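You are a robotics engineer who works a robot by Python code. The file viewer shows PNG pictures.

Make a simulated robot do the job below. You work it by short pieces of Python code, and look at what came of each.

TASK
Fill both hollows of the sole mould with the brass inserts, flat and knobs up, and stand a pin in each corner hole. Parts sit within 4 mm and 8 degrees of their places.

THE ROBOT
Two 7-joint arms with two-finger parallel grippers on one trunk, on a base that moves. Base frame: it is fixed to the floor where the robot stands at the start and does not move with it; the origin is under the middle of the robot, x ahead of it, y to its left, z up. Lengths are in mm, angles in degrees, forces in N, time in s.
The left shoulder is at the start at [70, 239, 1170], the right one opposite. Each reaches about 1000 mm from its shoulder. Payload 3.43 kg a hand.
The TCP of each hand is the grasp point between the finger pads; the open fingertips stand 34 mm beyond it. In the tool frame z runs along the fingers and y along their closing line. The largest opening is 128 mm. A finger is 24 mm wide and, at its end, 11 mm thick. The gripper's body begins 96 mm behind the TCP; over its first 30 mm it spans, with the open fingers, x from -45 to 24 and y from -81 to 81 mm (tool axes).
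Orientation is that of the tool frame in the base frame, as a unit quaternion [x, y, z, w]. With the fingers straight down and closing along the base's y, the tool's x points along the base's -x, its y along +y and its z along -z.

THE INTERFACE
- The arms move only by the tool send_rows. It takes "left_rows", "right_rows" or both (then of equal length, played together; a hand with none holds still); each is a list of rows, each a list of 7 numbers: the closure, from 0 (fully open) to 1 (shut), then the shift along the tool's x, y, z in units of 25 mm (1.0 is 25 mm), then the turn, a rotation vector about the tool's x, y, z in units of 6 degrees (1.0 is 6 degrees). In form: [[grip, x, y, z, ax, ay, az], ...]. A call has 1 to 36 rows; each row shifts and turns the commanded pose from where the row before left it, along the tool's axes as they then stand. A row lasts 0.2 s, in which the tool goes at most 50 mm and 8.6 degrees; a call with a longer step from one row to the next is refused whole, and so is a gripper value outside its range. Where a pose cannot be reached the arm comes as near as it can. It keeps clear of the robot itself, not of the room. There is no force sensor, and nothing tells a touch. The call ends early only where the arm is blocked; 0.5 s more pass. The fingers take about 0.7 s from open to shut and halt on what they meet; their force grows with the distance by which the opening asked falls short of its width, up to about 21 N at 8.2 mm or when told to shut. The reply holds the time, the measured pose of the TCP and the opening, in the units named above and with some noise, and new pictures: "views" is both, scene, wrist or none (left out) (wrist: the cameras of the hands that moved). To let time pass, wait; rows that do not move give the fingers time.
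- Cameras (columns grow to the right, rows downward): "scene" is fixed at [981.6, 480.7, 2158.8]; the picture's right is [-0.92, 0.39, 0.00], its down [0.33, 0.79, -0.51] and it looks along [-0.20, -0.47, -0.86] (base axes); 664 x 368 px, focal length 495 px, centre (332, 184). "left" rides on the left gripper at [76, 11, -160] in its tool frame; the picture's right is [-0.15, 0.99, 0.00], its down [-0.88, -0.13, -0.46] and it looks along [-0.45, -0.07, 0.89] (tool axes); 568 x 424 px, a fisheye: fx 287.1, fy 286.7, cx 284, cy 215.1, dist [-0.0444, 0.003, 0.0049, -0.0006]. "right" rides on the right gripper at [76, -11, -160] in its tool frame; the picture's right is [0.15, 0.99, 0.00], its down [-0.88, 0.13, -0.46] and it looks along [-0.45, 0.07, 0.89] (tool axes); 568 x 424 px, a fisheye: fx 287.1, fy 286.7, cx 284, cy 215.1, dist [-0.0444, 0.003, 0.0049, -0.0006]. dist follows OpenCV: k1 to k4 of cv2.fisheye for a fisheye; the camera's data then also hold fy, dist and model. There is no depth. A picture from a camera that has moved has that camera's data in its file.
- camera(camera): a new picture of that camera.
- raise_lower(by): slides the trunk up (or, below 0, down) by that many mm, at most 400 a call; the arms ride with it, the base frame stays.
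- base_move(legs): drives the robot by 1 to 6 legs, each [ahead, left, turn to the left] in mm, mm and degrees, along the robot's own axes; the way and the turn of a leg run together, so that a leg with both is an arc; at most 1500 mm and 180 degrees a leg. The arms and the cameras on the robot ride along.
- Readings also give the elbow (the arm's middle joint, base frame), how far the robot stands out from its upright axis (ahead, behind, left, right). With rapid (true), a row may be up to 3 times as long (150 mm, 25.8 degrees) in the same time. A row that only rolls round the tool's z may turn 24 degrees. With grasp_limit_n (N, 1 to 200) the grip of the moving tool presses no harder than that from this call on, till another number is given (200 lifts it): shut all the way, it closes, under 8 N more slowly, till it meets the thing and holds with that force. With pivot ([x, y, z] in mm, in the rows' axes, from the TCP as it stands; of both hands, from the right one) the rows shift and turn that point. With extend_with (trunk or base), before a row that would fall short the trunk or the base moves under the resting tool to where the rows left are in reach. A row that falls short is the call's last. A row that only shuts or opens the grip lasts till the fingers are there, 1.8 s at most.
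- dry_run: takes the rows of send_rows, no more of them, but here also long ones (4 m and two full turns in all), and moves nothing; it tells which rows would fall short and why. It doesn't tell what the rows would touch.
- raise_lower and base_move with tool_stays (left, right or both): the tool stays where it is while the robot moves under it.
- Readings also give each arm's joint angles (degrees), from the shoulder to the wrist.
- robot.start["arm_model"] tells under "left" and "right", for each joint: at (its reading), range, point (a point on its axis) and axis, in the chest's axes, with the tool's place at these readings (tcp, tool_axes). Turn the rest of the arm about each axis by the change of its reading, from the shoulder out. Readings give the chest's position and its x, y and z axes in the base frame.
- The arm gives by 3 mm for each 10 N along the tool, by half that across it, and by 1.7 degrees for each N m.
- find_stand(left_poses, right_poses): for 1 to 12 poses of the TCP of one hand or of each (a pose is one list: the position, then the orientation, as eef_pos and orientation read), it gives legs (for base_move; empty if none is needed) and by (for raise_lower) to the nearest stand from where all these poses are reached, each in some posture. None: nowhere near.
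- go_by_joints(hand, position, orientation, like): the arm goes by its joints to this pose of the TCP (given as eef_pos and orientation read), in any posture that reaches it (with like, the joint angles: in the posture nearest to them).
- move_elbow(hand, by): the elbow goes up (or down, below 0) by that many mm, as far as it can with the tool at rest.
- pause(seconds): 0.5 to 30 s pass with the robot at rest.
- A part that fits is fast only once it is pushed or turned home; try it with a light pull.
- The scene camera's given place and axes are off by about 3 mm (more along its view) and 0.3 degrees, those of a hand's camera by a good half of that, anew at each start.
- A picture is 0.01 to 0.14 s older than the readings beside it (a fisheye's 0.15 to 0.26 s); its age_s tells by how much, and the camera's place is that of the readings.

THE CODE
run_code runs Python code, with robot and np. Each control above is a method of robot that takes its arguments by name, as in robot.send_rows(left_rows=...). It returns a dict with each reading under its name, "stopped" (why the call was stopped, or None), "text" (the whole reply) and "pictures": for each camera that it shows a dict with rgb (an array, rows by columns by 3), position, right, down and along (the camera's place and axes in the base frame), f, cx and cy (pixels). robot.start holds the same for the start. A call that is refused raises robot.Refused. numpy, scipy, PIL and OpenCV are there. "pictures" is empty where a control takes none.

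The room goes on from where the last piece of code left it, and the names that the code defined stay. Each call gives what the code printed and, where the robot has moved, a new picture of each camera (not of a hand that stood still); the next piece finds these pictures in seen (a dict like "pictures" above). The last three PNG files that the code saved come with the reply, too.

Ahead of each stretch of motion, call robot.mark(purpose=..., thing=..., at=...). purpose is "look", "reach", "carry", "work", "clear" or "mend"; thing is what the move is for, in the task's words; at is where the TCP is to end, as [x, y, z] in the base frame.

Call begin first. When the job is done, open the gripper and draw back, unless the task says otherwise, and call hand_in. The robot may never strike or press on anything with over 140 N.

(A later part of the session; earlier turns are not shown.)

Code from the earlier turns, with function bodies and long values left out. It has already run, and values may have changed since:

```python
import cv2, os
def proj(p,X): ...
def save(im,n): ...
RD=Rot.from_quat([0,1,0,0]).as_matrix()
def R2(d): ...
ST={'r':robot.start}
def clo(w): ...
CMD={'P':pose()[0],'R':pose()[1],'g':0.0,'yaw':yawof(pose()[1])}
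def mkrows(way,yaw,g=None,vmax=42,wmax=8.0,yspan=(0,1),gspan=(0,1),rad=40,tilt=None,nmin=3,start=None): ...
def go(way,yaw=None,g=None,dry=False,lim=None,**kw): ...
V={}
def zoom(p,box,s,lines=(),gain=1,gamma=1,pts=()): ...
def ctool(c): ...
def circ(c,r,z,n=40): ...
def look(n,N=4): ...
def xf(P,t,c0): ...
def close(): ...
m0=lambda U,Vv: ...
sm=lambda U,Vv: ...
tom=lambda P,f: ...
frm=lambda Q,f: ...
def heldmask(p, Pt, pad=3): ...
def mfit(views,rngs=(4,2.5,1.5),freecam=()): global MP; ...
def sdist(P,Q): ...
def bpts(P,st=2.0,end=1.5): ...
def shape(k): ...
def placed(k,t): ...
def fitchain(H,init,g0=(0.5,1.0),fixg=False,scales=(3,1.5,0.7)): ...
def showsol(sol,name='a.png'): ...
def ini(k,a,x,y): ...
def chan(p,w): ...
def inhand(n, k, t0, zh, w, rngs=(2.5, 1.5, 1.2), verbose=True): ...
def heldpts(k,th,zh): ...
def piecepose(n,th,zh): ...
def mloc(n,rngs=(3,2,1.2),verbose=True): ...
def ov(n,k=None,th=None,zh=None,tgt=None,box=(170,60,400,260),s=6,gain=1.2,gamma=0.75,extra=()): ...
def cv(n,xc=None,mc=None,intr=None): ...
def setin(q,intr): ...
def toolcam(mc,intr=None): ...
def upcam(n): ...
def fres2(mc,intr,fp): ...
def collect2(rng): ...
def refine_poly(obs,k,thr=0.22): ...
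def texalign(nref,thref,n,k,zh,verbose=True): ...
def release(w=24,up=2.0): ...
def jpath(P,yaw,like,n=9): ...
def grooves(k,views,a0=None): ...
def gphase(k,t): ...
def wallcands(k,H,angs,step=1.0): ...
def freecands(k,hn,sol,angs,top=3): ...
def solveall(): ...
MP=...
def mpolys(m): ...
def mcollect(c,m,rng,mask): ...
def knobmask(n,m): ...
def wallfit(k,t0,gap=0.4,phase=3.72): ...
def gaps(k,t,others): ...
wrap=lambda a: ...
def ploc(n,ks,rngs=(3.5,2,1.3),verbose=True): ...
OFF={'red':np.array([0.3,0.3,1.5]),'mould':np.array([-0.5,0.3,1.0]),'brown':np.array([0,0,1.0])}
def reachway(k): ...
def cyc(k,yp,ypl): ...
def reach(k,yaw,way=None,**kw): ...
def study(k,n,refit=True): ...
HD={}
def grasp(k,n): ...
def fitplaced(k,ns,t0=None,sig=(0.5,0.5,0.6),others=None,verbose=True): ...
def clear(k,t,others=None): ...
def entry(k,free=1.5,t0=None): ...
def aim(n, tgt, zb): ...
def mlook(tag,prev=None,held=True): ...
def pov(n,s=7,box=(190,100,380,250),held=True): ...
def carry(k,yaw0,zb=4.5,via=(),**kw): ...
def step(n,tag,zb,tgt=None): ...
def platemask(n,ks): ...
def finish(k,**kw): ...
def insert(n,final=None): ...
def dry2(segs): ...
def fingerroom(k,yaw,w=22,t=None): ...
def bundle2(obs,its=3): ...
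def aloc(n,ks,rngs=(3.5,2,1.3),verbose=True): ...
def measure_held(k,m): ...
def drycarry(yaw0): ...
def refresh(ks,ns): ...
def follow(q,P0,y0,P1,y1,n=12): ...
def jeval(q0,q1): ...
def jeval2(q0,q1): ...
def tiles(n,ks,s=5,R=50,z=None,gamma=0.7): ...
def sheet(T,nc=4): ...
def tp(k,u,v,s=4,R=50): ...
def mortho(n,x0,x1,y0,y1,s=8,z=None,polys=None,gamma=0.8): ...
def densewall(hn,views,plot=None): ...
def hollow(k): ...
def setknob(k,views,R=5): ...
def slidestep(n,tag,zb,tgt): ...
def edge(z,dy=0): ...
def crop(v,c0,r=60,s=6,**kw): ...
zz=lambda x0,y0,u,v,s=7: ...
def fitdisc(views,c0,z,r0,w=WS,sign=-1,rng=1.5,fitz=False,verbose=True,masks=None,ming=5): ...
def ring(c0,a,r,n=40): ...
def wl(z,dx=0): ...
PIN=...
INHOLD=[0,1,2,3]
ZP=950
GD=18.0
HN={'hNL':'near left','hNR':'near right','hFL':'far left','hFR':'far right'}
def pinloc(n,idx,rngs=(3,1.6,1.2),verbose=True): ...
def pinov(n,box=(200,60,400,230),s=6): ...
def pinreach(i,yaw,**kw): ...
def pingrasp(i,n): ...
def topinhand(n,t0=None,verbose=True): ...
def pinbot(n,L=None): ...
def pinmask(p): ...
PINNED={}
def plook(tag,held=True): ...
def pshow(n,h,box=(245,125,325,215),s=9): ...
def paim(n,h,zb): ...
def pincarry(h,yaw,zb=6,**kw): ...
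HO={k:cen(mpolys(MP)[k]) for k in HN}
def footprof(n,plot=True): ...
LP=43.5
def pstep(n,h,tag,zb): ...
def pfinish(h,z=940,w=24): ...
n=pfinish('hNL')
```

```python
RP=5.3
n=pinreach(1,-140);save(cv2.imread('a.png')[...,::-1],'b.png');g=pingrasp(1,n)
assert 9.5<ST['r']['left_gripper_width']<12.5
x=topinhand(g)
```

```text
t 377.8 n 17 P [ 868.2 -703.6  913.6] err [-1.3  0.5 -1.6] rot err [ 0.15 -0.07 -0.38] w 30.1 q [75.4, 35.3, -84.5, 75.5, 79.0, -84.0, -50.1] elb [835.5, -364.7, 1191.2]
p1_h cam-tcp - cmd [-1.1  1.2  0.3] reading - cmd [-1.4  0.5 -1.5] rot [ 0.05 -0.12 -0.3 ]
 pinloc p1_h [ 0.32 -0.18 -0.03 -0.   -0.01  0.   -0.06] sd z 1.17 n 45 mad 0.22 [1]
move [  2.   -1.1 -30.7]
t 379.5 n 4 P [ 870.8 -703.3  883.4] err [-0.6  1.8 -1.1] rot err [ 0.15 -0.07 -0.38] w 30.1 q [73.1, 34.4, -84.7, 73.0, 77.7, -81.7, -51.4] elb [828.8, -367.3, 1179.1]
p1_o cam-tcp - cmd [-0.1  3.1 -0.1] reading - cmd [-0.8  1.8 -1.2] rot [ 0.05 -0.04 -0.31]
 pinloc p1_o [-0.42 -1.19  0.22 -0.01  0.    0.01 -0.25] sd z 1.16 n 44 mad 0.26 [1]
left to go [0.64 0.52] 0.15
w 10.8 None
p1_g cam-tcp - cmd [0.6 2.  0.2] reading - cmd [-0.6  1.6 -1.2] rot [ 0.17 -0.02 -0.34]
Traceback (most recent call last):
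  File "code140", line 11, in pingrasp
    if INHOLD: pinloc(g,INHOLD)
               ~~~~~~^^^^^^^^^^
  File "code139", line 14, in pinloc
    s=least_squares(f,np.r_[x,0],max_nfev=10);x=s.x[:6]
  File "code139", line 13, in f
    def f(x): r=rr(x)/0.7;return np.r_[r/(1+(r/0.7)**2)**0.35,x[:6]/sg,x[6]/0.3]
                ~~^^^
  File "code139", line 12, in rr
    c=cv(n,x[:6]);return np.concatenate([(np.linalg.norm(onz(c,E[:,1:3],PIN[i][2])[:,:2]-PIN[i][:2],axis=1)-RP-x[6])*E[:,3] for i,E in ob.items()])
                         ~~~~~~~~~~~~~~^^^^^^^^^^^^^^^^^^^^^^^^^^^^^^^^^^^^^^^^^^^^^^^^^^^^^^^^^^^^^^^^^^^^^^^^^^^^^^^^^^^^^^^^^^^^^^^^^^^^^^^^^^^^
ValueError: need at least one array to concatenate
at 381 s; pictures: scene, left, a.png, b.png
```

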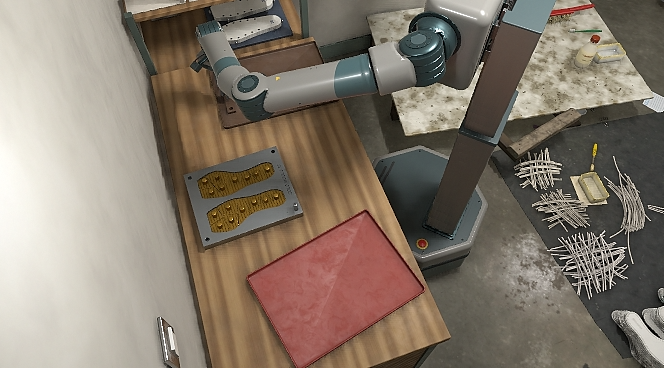

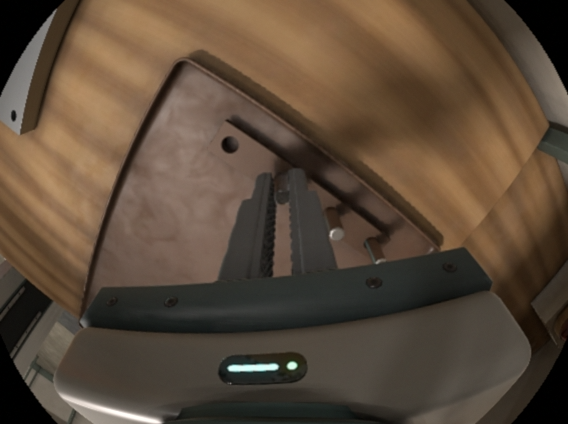

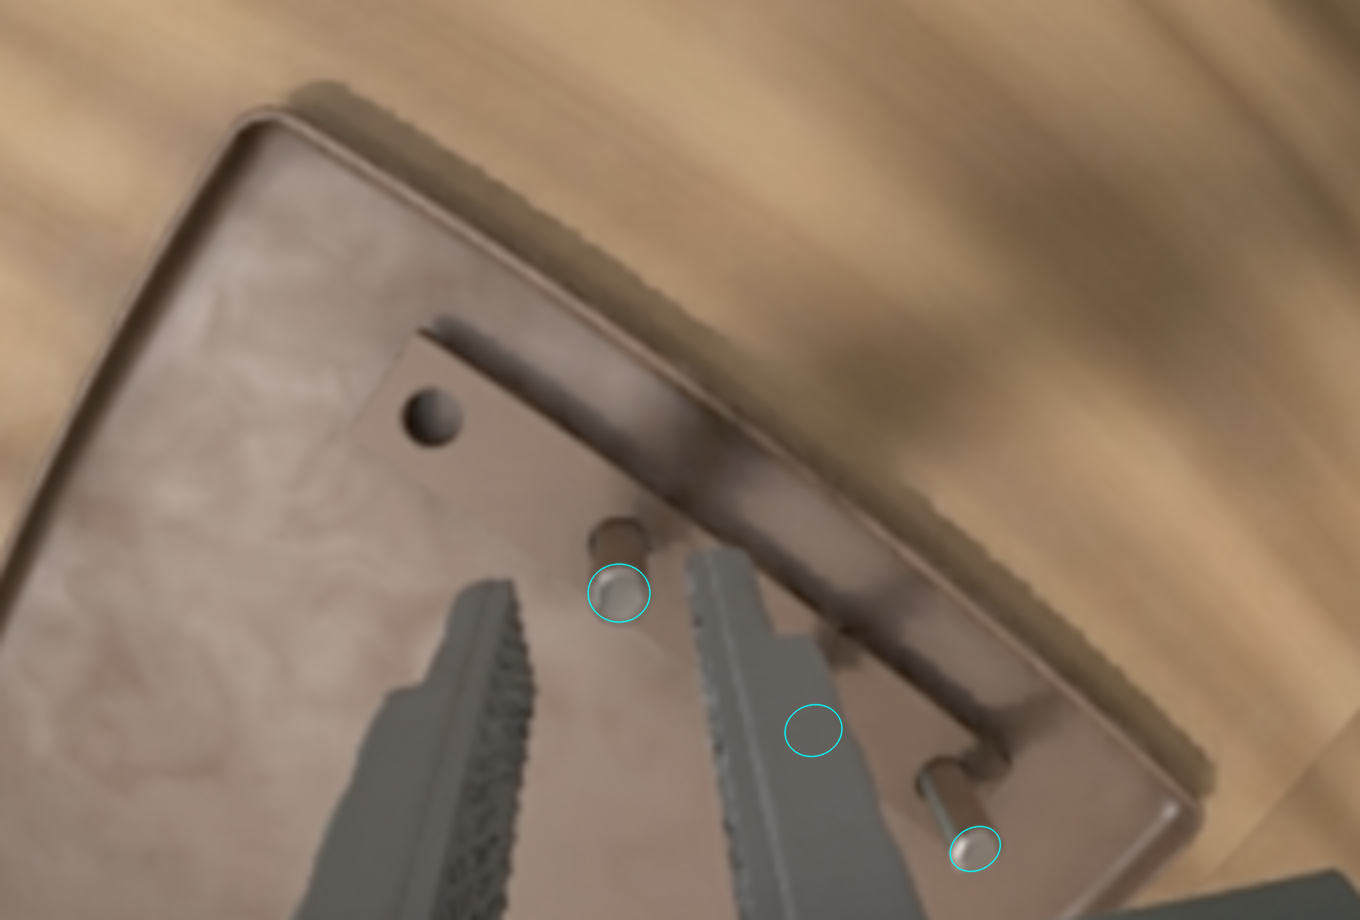

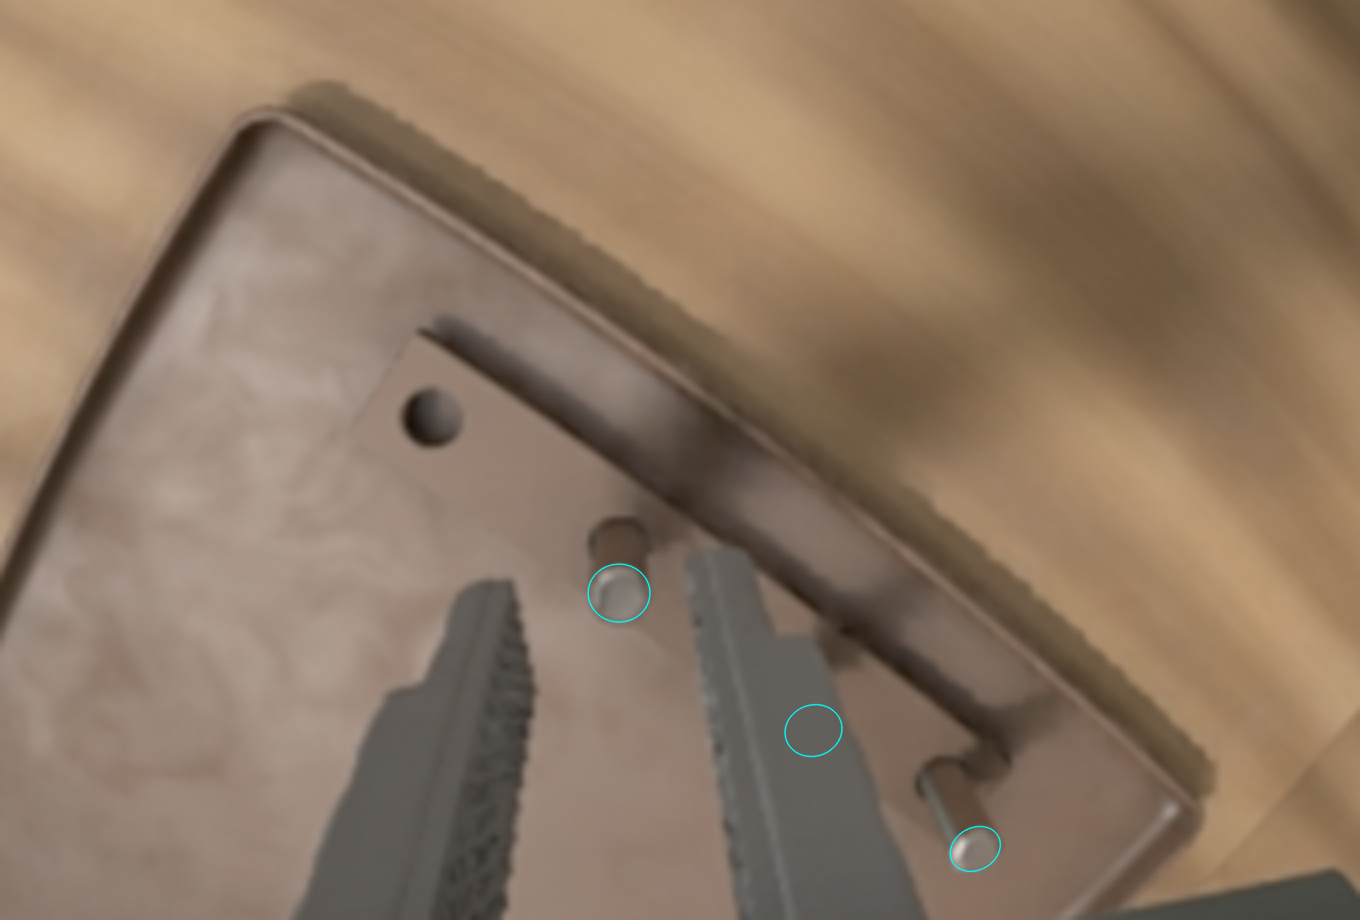

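```python
def pinheld(i):
    m,g='p%d_o'%i,'p%d_g'%i;P,Rt=ctool(cv(m));U=Rt@RD.T;t0=U.T@(PIN[i]-P);print('top in hand before closing',t0.round(2),'tilt',np.degrees(U[:2,2]).round(2))
    t0[1]=-0.27;HD.update(k='p%d'%i,top=t0,axis=U.T@[0,0,1.],ref=g)
    save(np.hstack([zoom(V[m],(255,150,315,215),11,[proj(cv(m),circ(PIN[i],5.8,PIN[i][2]))],gamma=0.6),zoom(V[g],(255,150,315,215),11,[proj(upcam(g),circ(t0,5.8,t0[2]))],gamma=0.6)]),'a.png')
pinheld(1);print(INHOLD)
```

```text
top in hand before closing [  0.66   0.28 -18.45] tilt [-0.04 -0.03]
[2, 3]
at 381 s; pictures: a.png
```

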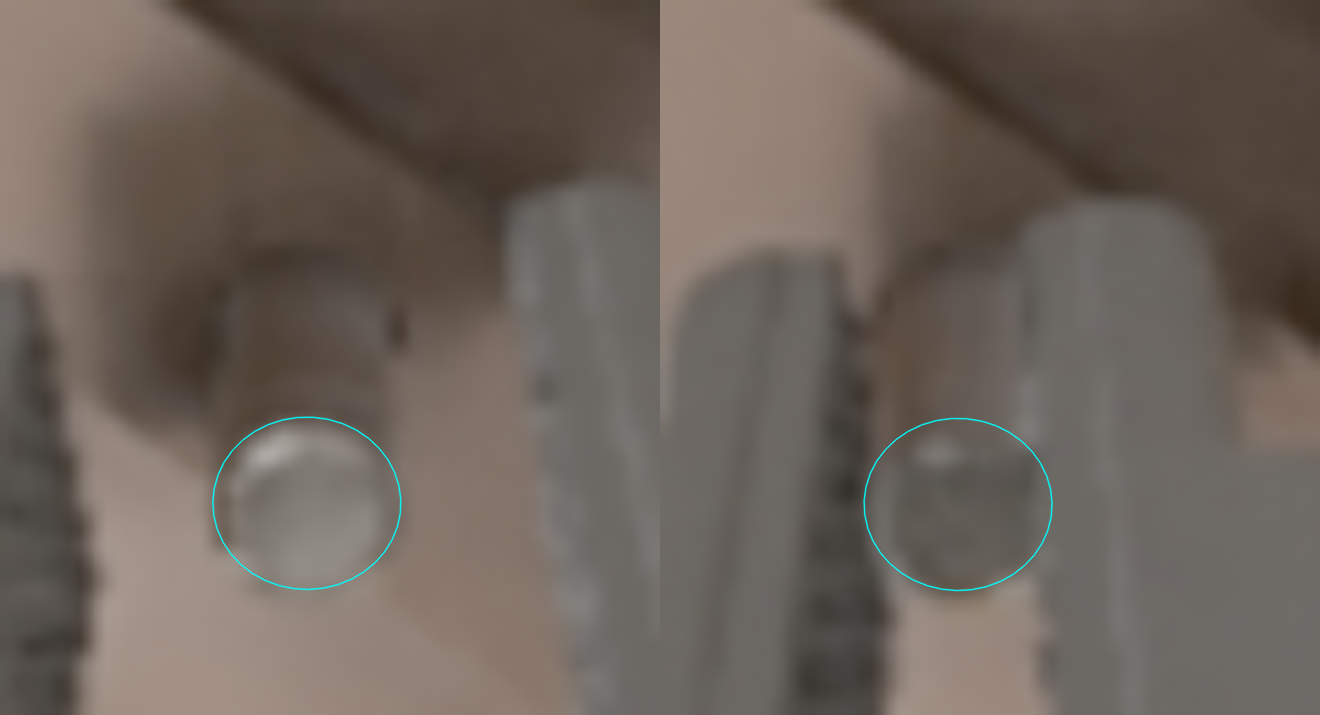

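```python
LP=42.0;HD['top'][0]+=0.7;OFF['mould']=np.array([1.5,0.3,0.3])
n=pincarry('hNR',-140,zb=8);footprof(n)
```

```text
385.5 10.8 [65.7, 72.8, -84.4, 122.9, 74.1, -79.3, -39.0]
p1_a cam-tcp - cmd [ 0.  -0.3 -0.4] reading - cmd [-0.1  0.  -0.9] rot [ 0.18  0.01 -0.4 ]
 mloc p1_a [ 1.3   1.35 -0.26  0.02 -0.01  0.08] n 90 mad 0.03
  p1_a pin error [-0.13  0.89] foot over rim 7.1 tilt [ 0.04 -0.17]
140 57 57 55 54 53 53 53 54 55 55 56 57 60 65 69 70 68 68 69 69 70 69
160 58 56 55 53 51 51 53 55 55 54 55 61 73 88 98 98 96 95 96 96 96 95
172 58 57 55 54 52 51 50 49 46 42 42 54 81 111 126 128 127 125 125 125 127 128
188 59 58 57 56 56 55 49 39 29 33 58 97 135 156 163 164 164 165 165 165 166 167
210 61 61 60 59 58 56 50 43 50 79 121 158 181 189 190 189 189 190 190 191 192 193
d   2.0 2.5 3.0 3.5 4.0 4.5 5.0 5.5 6.0 6.5 7.0 7.5 8.0 8.5 9.0 9.5 10.0 10.5 11.0 11.5 12.0 12.5
at 386 s; pictures: scene, left, a.png
```

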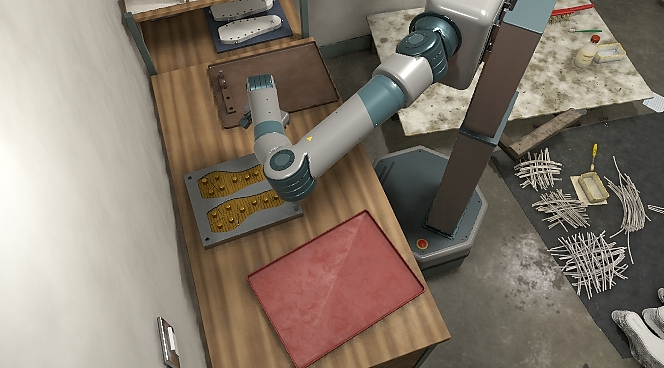

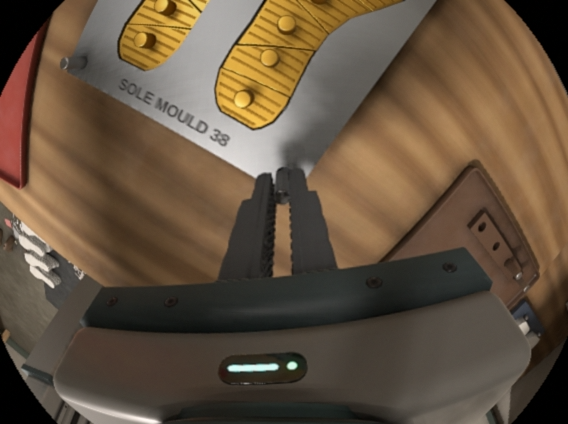

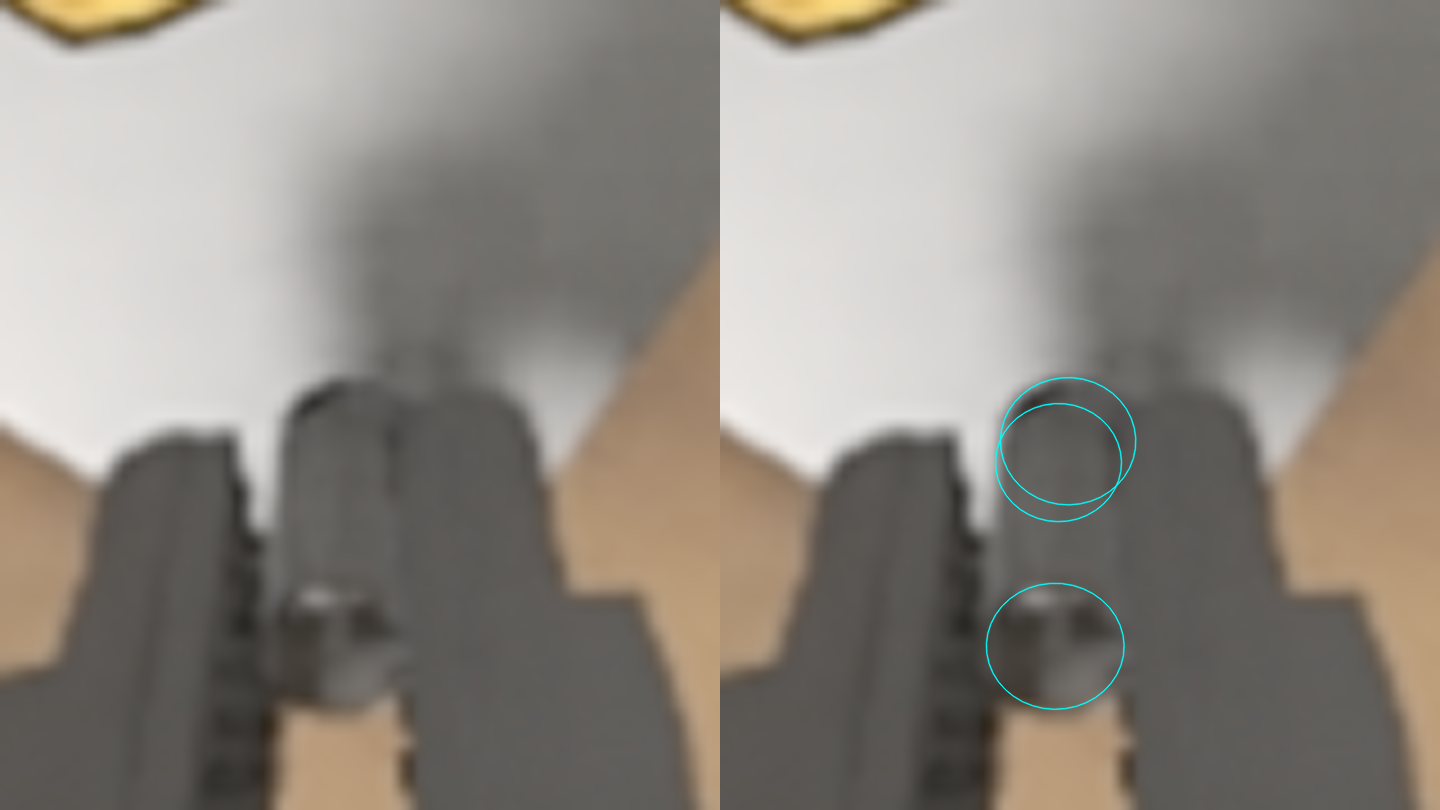

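```python
HD['top'][0]+=0.2
def pstep(n,h,tag,zb):
    Pn=paim(n,h,zb)
    if HD['zb']>2.5:
        z1=CMD['P'][2]-max(HD['zb']-3.0,0.2)
        r1,e1=mkrows([np.r_[Pn[:2],z1]],CMD['yaw'],vmax=3,nmin=1);r2,e2=mkrows([Pn],CMD['yaw'],vmax=3,nmin=3,start=e1)
        r=robot.send_rows(left_rows=r1+[[1.0,0,0,0,0,0,0]]+r2);ST['r']=r
        if r['stopped']: print(r['text']);raise RuntimeError('stopped')
        CMD.update(e2)
    else: go([Pn],vmax=3,nmin=2)
    m=plook(tag);paim(m,h,zb);pshow(m,h);print('  short of aim',round(HD['zb']-zb,2));return m
n=pstep(n,'hNR','_b',-5);save(cv2.imread('a.png')[...,::-1],'b.png')
if HD['zb']<-3.8: n=pstep(n,'hNR','_c',-14.3)
```

```text
p1_a pin error [-0.28  0.77] foot over rim 7.1 tilt [ 0.04 -0.17]
p1_b cam-tcp - cmd [1.  0.1 1.4] reading - cmd [0.9 1.1 0.1] rot [ 0.04 -0.04 -0.26]
 mloc p1_b [ 0.48  1.59 -0.08  0.02  0.   -0.01] n 90 mad 0.03
  p1_b pin error [0.18 0.69] foot over rim -3.0 tilt [ 0.   -0.03]
  short of aim 1.99
at 388 s; pictures: scene, left, a.png, b.png
```

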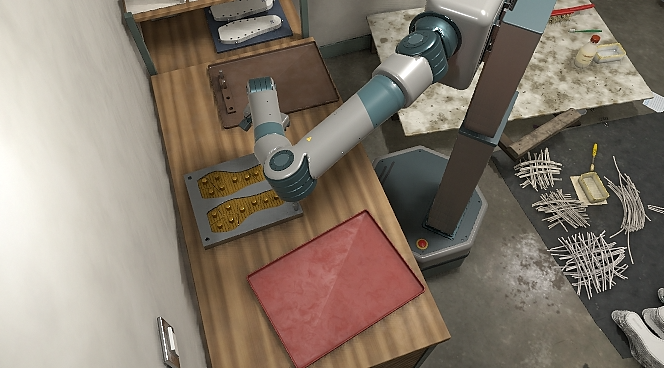

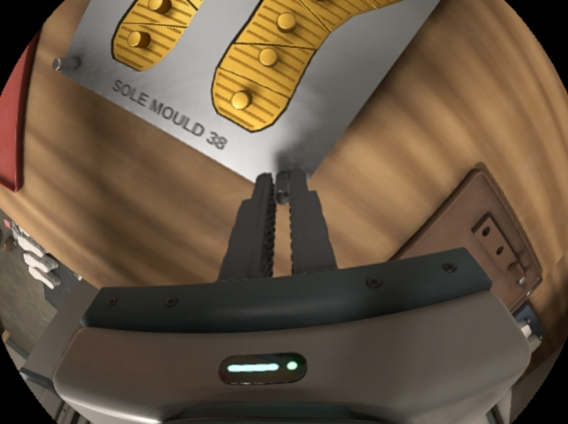

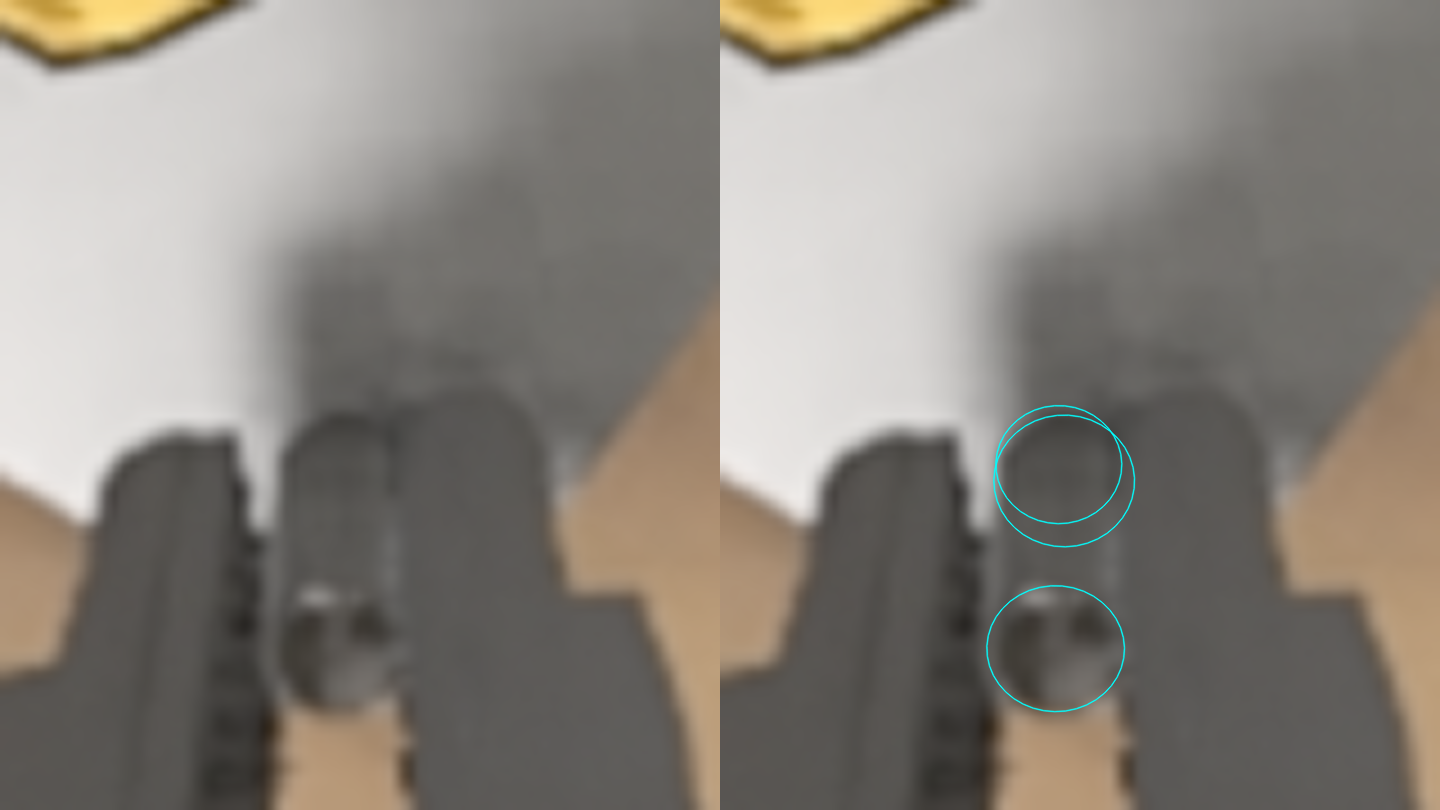

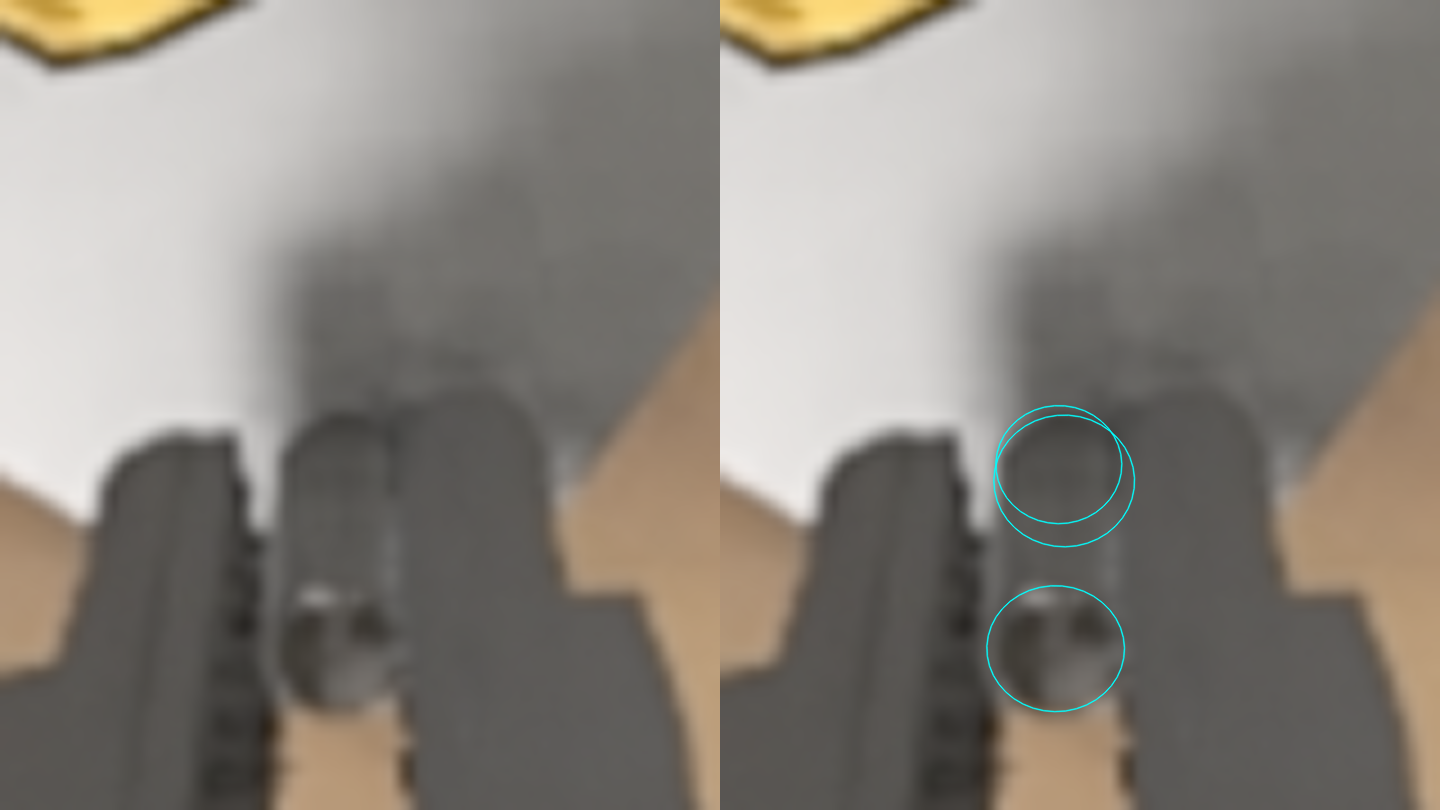

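```python
n=pstep(n,'hNR','_b2',-8);save(cv2.imread('a.png')[...,::-1],'b.png')
if HD['zb']<-6.5: n=pstep(n,'hNR','_c',-14.5)
```

```text
p1_b pin error [0.18 0.69] foot over rim -3.0 tilt [ 0.   -0.03]
t 389.1 n 2 P [ 804.7 -420.5  897.8] err [ 1.1  0.  -0.2] rot err [ 0.29 -0.14 -0.38] w 10.8 q [64.1, 72.1, -84.9, 121.7, 72.6, -77.8, -39.0] elb [835.9, -89.3, 1217.5]
p1_b2 cam-tcp - cmd [ 0.3  1.4 -0.3] reading - cmd [ 0.6 -0.1 -0.6] rot [ 0.17 -0.08 -0.38]
 mloc p1_b2 [ 1.3   0.33  0.53  0.02 -0.01  0.08] n 88 mad 0.03
  p1_b2 pin error [0.16 0.04] foot over rim -9.1 tilt [-0.05 -0.15]
  short of aim -1.14
  p1_b2 pin error [0.16 0.04] foot over rim -9.1 tilt [-0.05 -0.15]
t 390.4 n 2 P [ 804.3 -420.5  894.3] err [0.9 0.  1.7] rot err [ 0.19 -0.18 -0.38] w 10.8 q [66.3, 72.1, -87.9, 121.7, 72.6, -76.8, -38.6] elb [837.6, -94.2, 1220.0]
p1_c cam-tcp - cmd [1.7 1.4 2.3] reading - cmd [ 0.9 -0.1  1.7] rot [ 0.28 -0.04 -0.25]
 mloc p1_c [ 0.12  0.56  0.12 -0.    0.01 -0.02] n 88 mad 0.03
  p1_c pin error [0.08 0.39] foot over rim -12.2 tilt [ 0.01 -0.24]
  short of aim 2.25
at 391 s; pictures: scene, left, b.png, a.png
```

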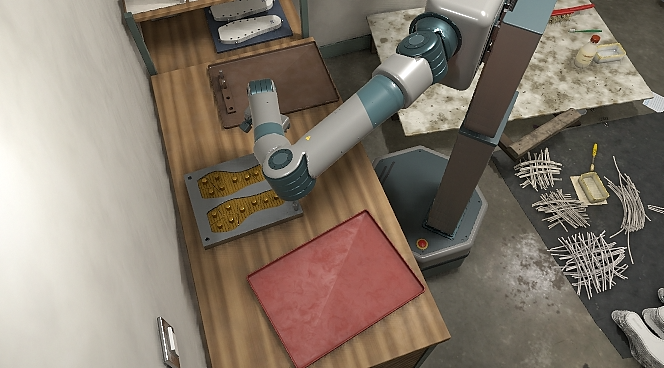

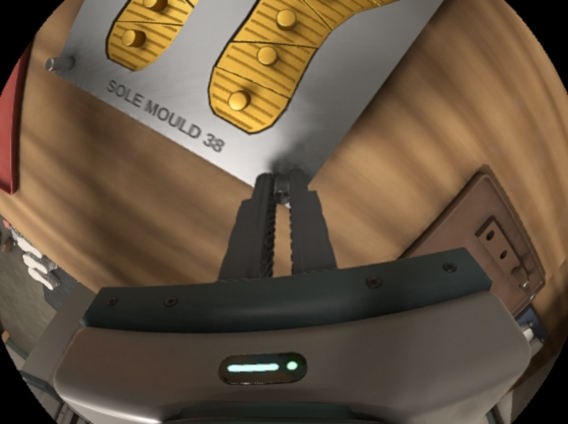

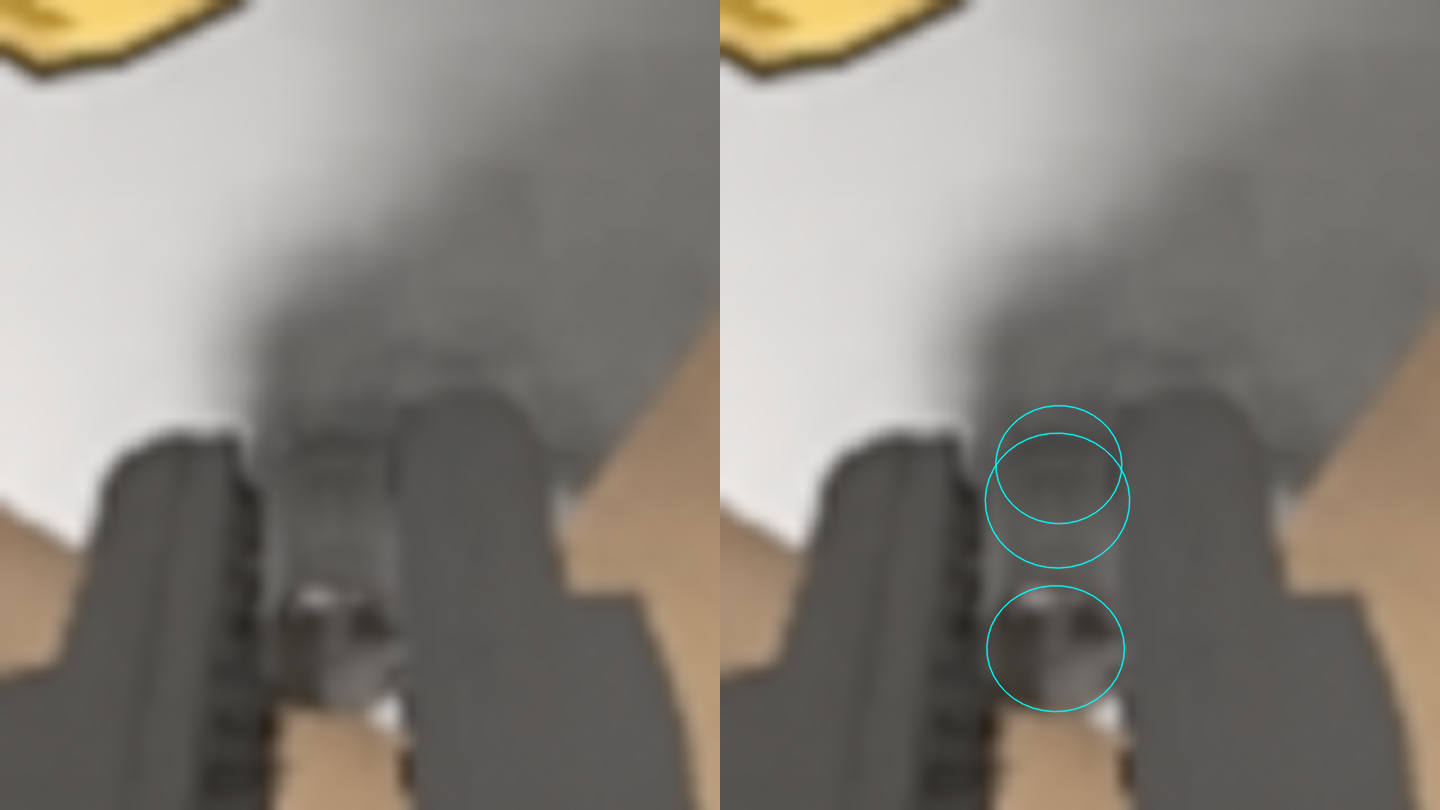

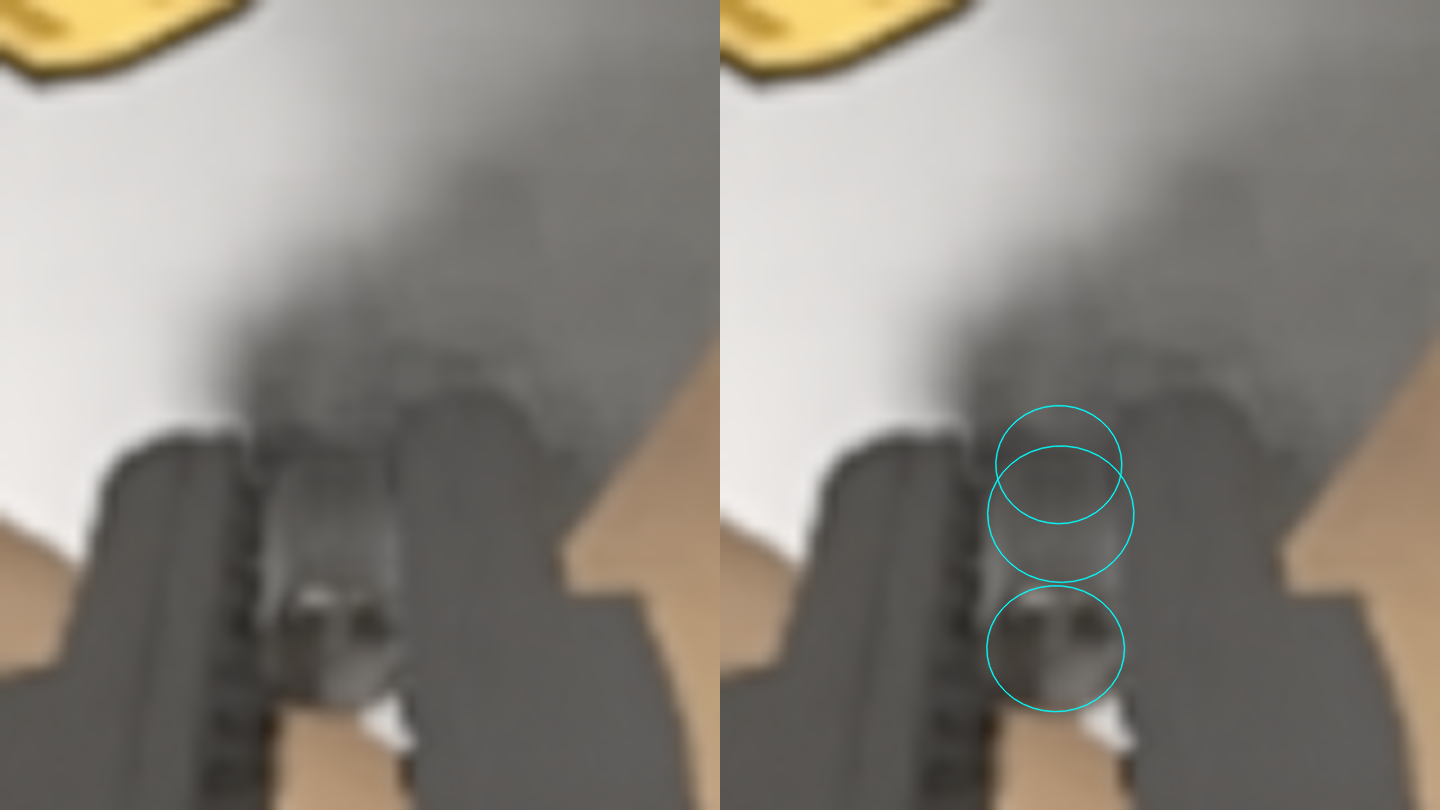

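```python
n=pfinish('hNR')
dry2([([(*PIN[2][:2],940),(*PIN[2][:2],885)],-4,{}),([(*PIN[2][:2],ZP),(*HO['hFL'],ZP),(*HO['hFL'],892)],-4,{})])
def pingrasp(i,n):
    yw=CMD['yaw'];tgt=np.r_[PIN[i][:2]-R2(yw)@[0,-0.25],PIN[i][2]-GD+36.6]
    P,Rt=ctool(cv(n));OFF['brown']=P-V[n]['cmd']['P'];Pn=V[n]['cmd']['P']+tgt-P;print('move',(tgt-P).round(1))
    go([np.r_[Pn[:2],(Pn[2]+CMD['P'][2])/2+6],Pn],vmax=10,rad=5)
    m='p%d_o'%i;look(m,6);pinloc(m,INHOLD);P,Rt=ctool(cv(m));e=R2(-yw)@(tgt-P)[:2];print('left to go',e.round(2),(tgt-P)[2].round(2))
    assert np.abs(e).max()<2.5
    rows=[[clo(15),0,0,0,0,0,0],[1,0,0,0,0,0,0]]
    if abs(e[1])>0.7: rows[0][2]=e[1]/25;CMD['P']=CMD['P']+CMD['R']@[0,e[1],0]
    r=robot.send_rows(left_rows=rows);ST['r']=r;CMD['g']=1.0;print('w',r['left_gripper_width'],r['stopped'])
    g='p%d_g'%i;look(g,6);INHOLD.remove(i);pinheld(i);return g
n=pinreach(2,-4)
```

```text
w 23.8 None
t 393.0 n 4 P [ 805.  -420.5  940.1] err [1.6 0.  0.1] rot err [-0.15  0.07 -0.12] w 23.8 q [70.0, 73.7, -84.7, 124.2, 77.4, -81.4, -39.0] elb [835.6, -84.6, 1233.1]
p1_d cam-tcp - cmd [2.5 0.1 2.3] reading - cmd [ 1.5 -0.2  0.2] rot [-0.08  0.17 -0.25]
 mloc p1_d [-0.43  0.88 -0.78 -0.02  0.02 -0.03] n 99 mad 0.03
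disc [ 803.   -419.06    4.65  875.89] n 48 mad 0.3
top off centre [-0.74  0.38]
[8, 21] every row is in reach
t 399.0 n 23 P [ 864.2 -754.3  914.6] err [-2.5  0.5 -0.6] rot err [ 0.11 -0.23 -0.24] w 30.1 q [73.2, 27.2, -77.7, 64.8, 74.3, -87.5, 82.1] elb [807.8, -419.1, 1177.3]
p2_h cam-tcp - cmd [ 0.3  0.8 -0. ] reading - cmd [-0.1  0.9 -1.5] rot [ 0.1  -0.45 -0.32]
 pinloc p2_h [-0.74  0.26  0.17  0.01  0.01 -0.11  0.28] sd z 0.68 n 94 mad 0.19 [2, 3]
at 400 s; pictures: scene, left, b.png, a.png
```

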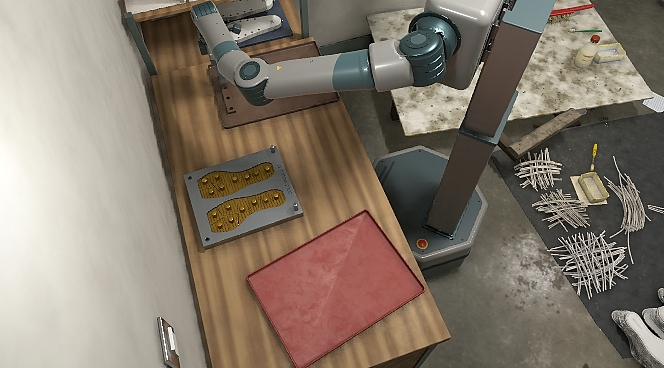

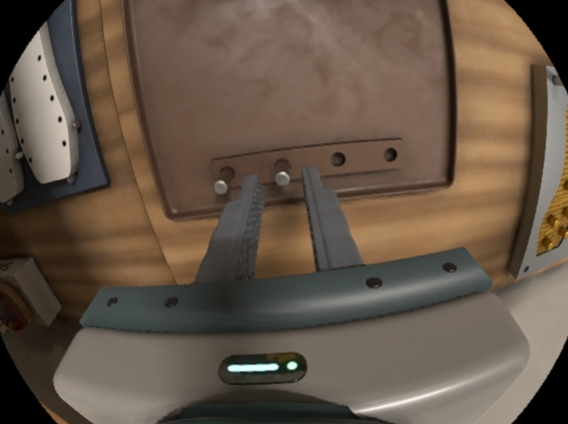

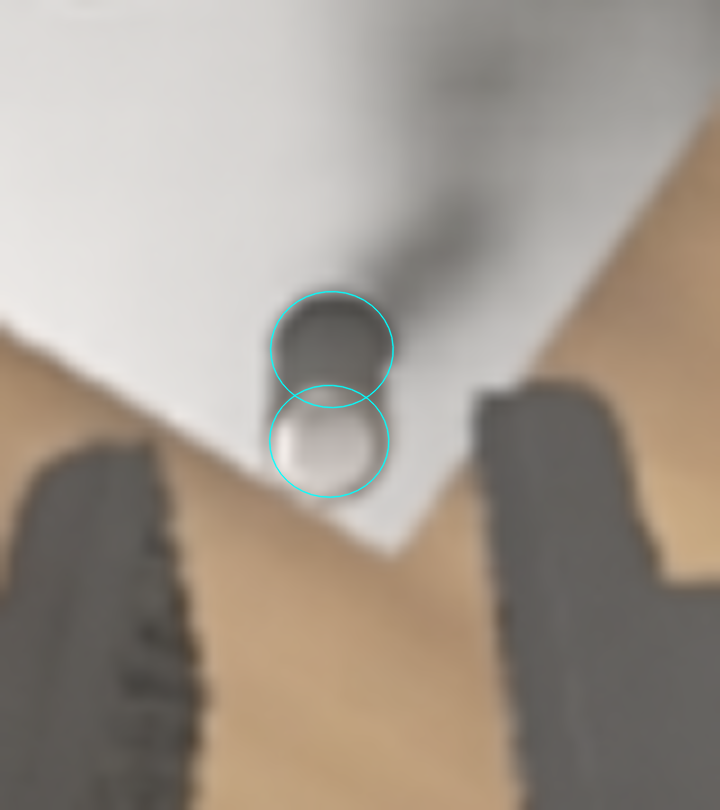

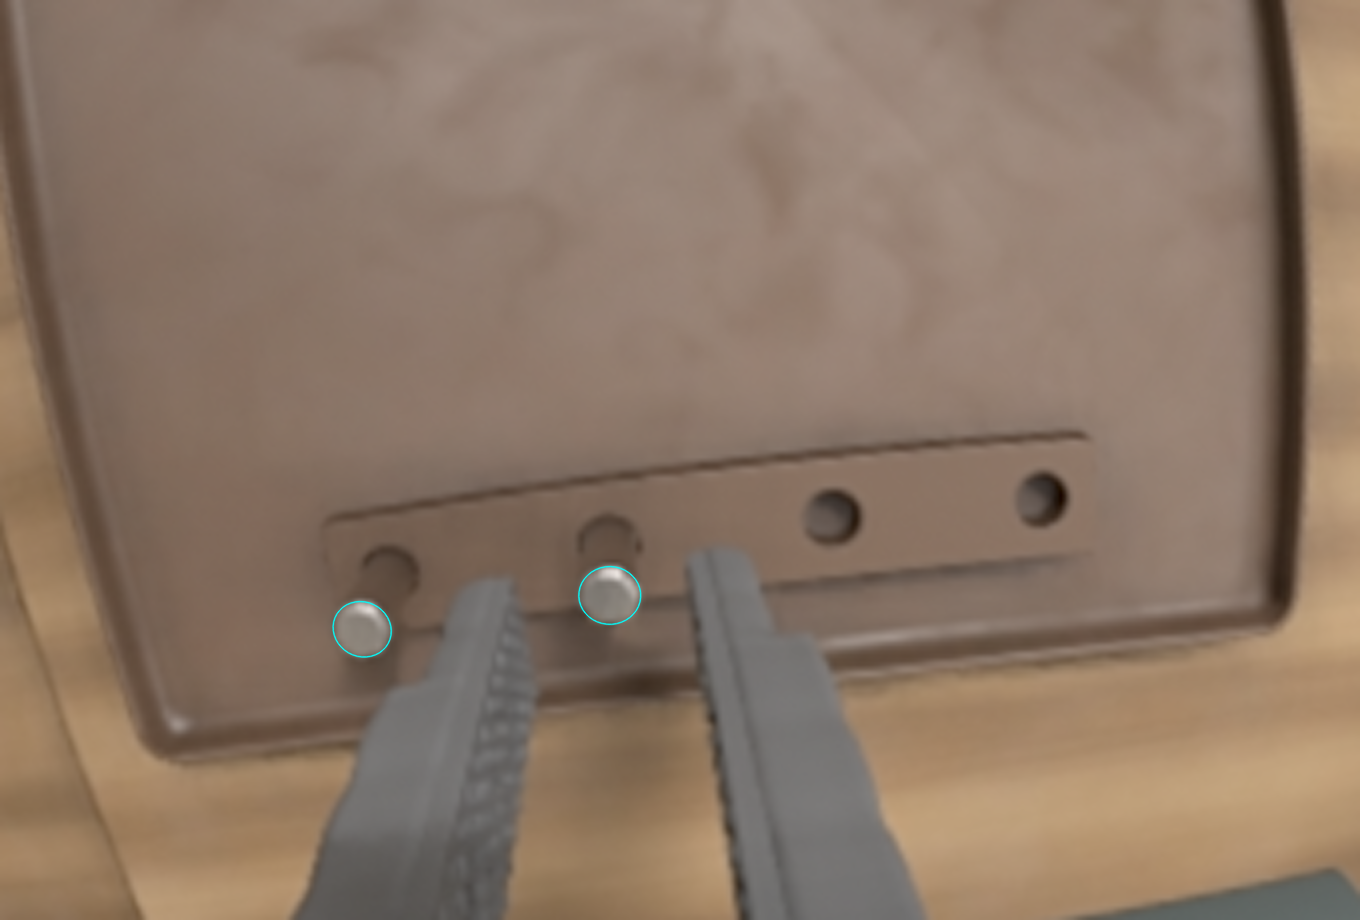

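```python
g=pingrasp(2,n)
```

```text
move [ -0.1   0.3 -30.5]
t 400.8 n 4 P [ 864.1 -755.6  885. ] err [-2.5 -1.1  0.3] rot err [ 0.11 -0.12 -0.24] w 30.1 q [71.0, 26.3, -77.8, 62.7, 73.0, -85.2, 81.0] elb [805.1, -422.5, 1158.6]
p2_o cam-tcp - cmd [-1.4 -0.1  0.4] reading - cmd [-2.3 -0.8  0.1] rot [ 0.05 -0.27 -0.3 ]
 pinloc p2_o [-0.14  0.65  0.08  0.    0.    0.05  0.25] sd z 0.77 n 70 mad 0.21 [2, 3]
left to go [0.98 0.32] -0.31
w 10.7 None
p2_g cam-tcp - cmd [-1.  -0.2  0.8] reading - cmd [-2.2 -1.4  0.1] rot [ 0.21 -0.33 -0.28]
top in hand before closing [  0.89   0.05 -18.91] tilt [-0.26 -0.05]
at 403 s; pictures: scene, left, a.png
```

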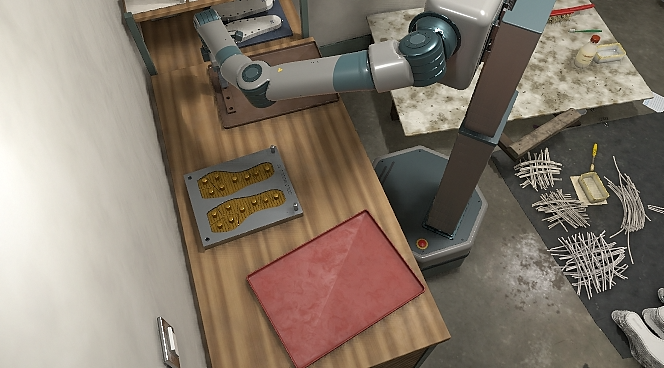

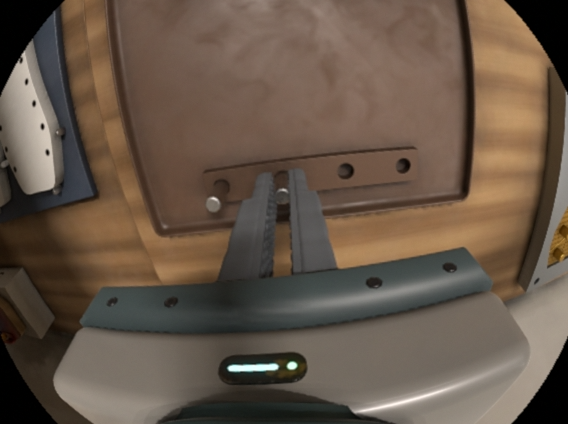

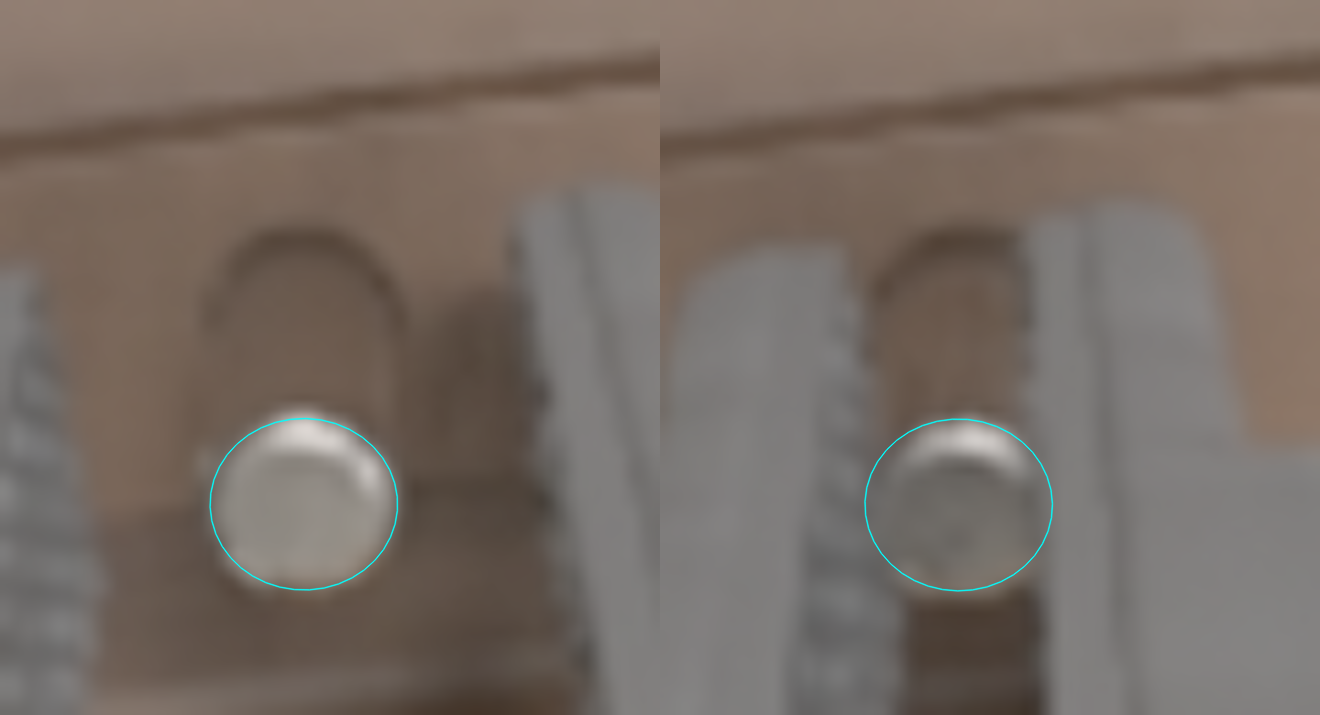

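```python
HD['top'][0]+=0.35;OFF['mould']=np.array([1.3,1.0,0.0])
n=pincarry('hFL',-4,zb=8);footprof(n)
```

```text
408.7 10.7 [56.1, 82.8, -72.0, 73.3, 90.4, -73.9, 35.5]
p2_a cam-tcp - cmd [ 1.4  0.9 -0.7] reading - cmd [ 0.4  0.4 -0.1] rot [ 0.24 -0.02 -0.25]
 mloc p2_a [-0.55  0.01  1.39 -0.06  0.07 -0.04] n 127 mad 0.05
  p2_a pin error [-0.67 -0.17] foot over rim 8.6 tilt [ 0.3  -0.12]
140 72 73 73 73 73 73 73 70 63 56 49 51 64 82 96 103 106 106 107 109 111 114
160 71 71 70 69 68 67 66 64 59 53 47 47 56 70 85 95 101 104 106 107 108 110
172 71 70 69 67 66 66 65 64 62 58 53 54 61 74 87 96 100 100 100 100 103 106
188 71 71 70 69 68 67 66 64 59 53 50 55 68 83 91 95 96 97 98 100 102 102
210 72 72 71 70 69 69 67 62 54 48 52 64 77 84 88 90 91 91 93 95 98 101
d   2.0 2.5 3.0 3.5 4.0 4.5 5.0 5.5 6.0 6.5 7.0 7.5 8.0 8.5 9.0 9.5 10.0 10.5 11.0 11.5 12.0 12.5
at 409 s; pictures: scene, left, a.png
```

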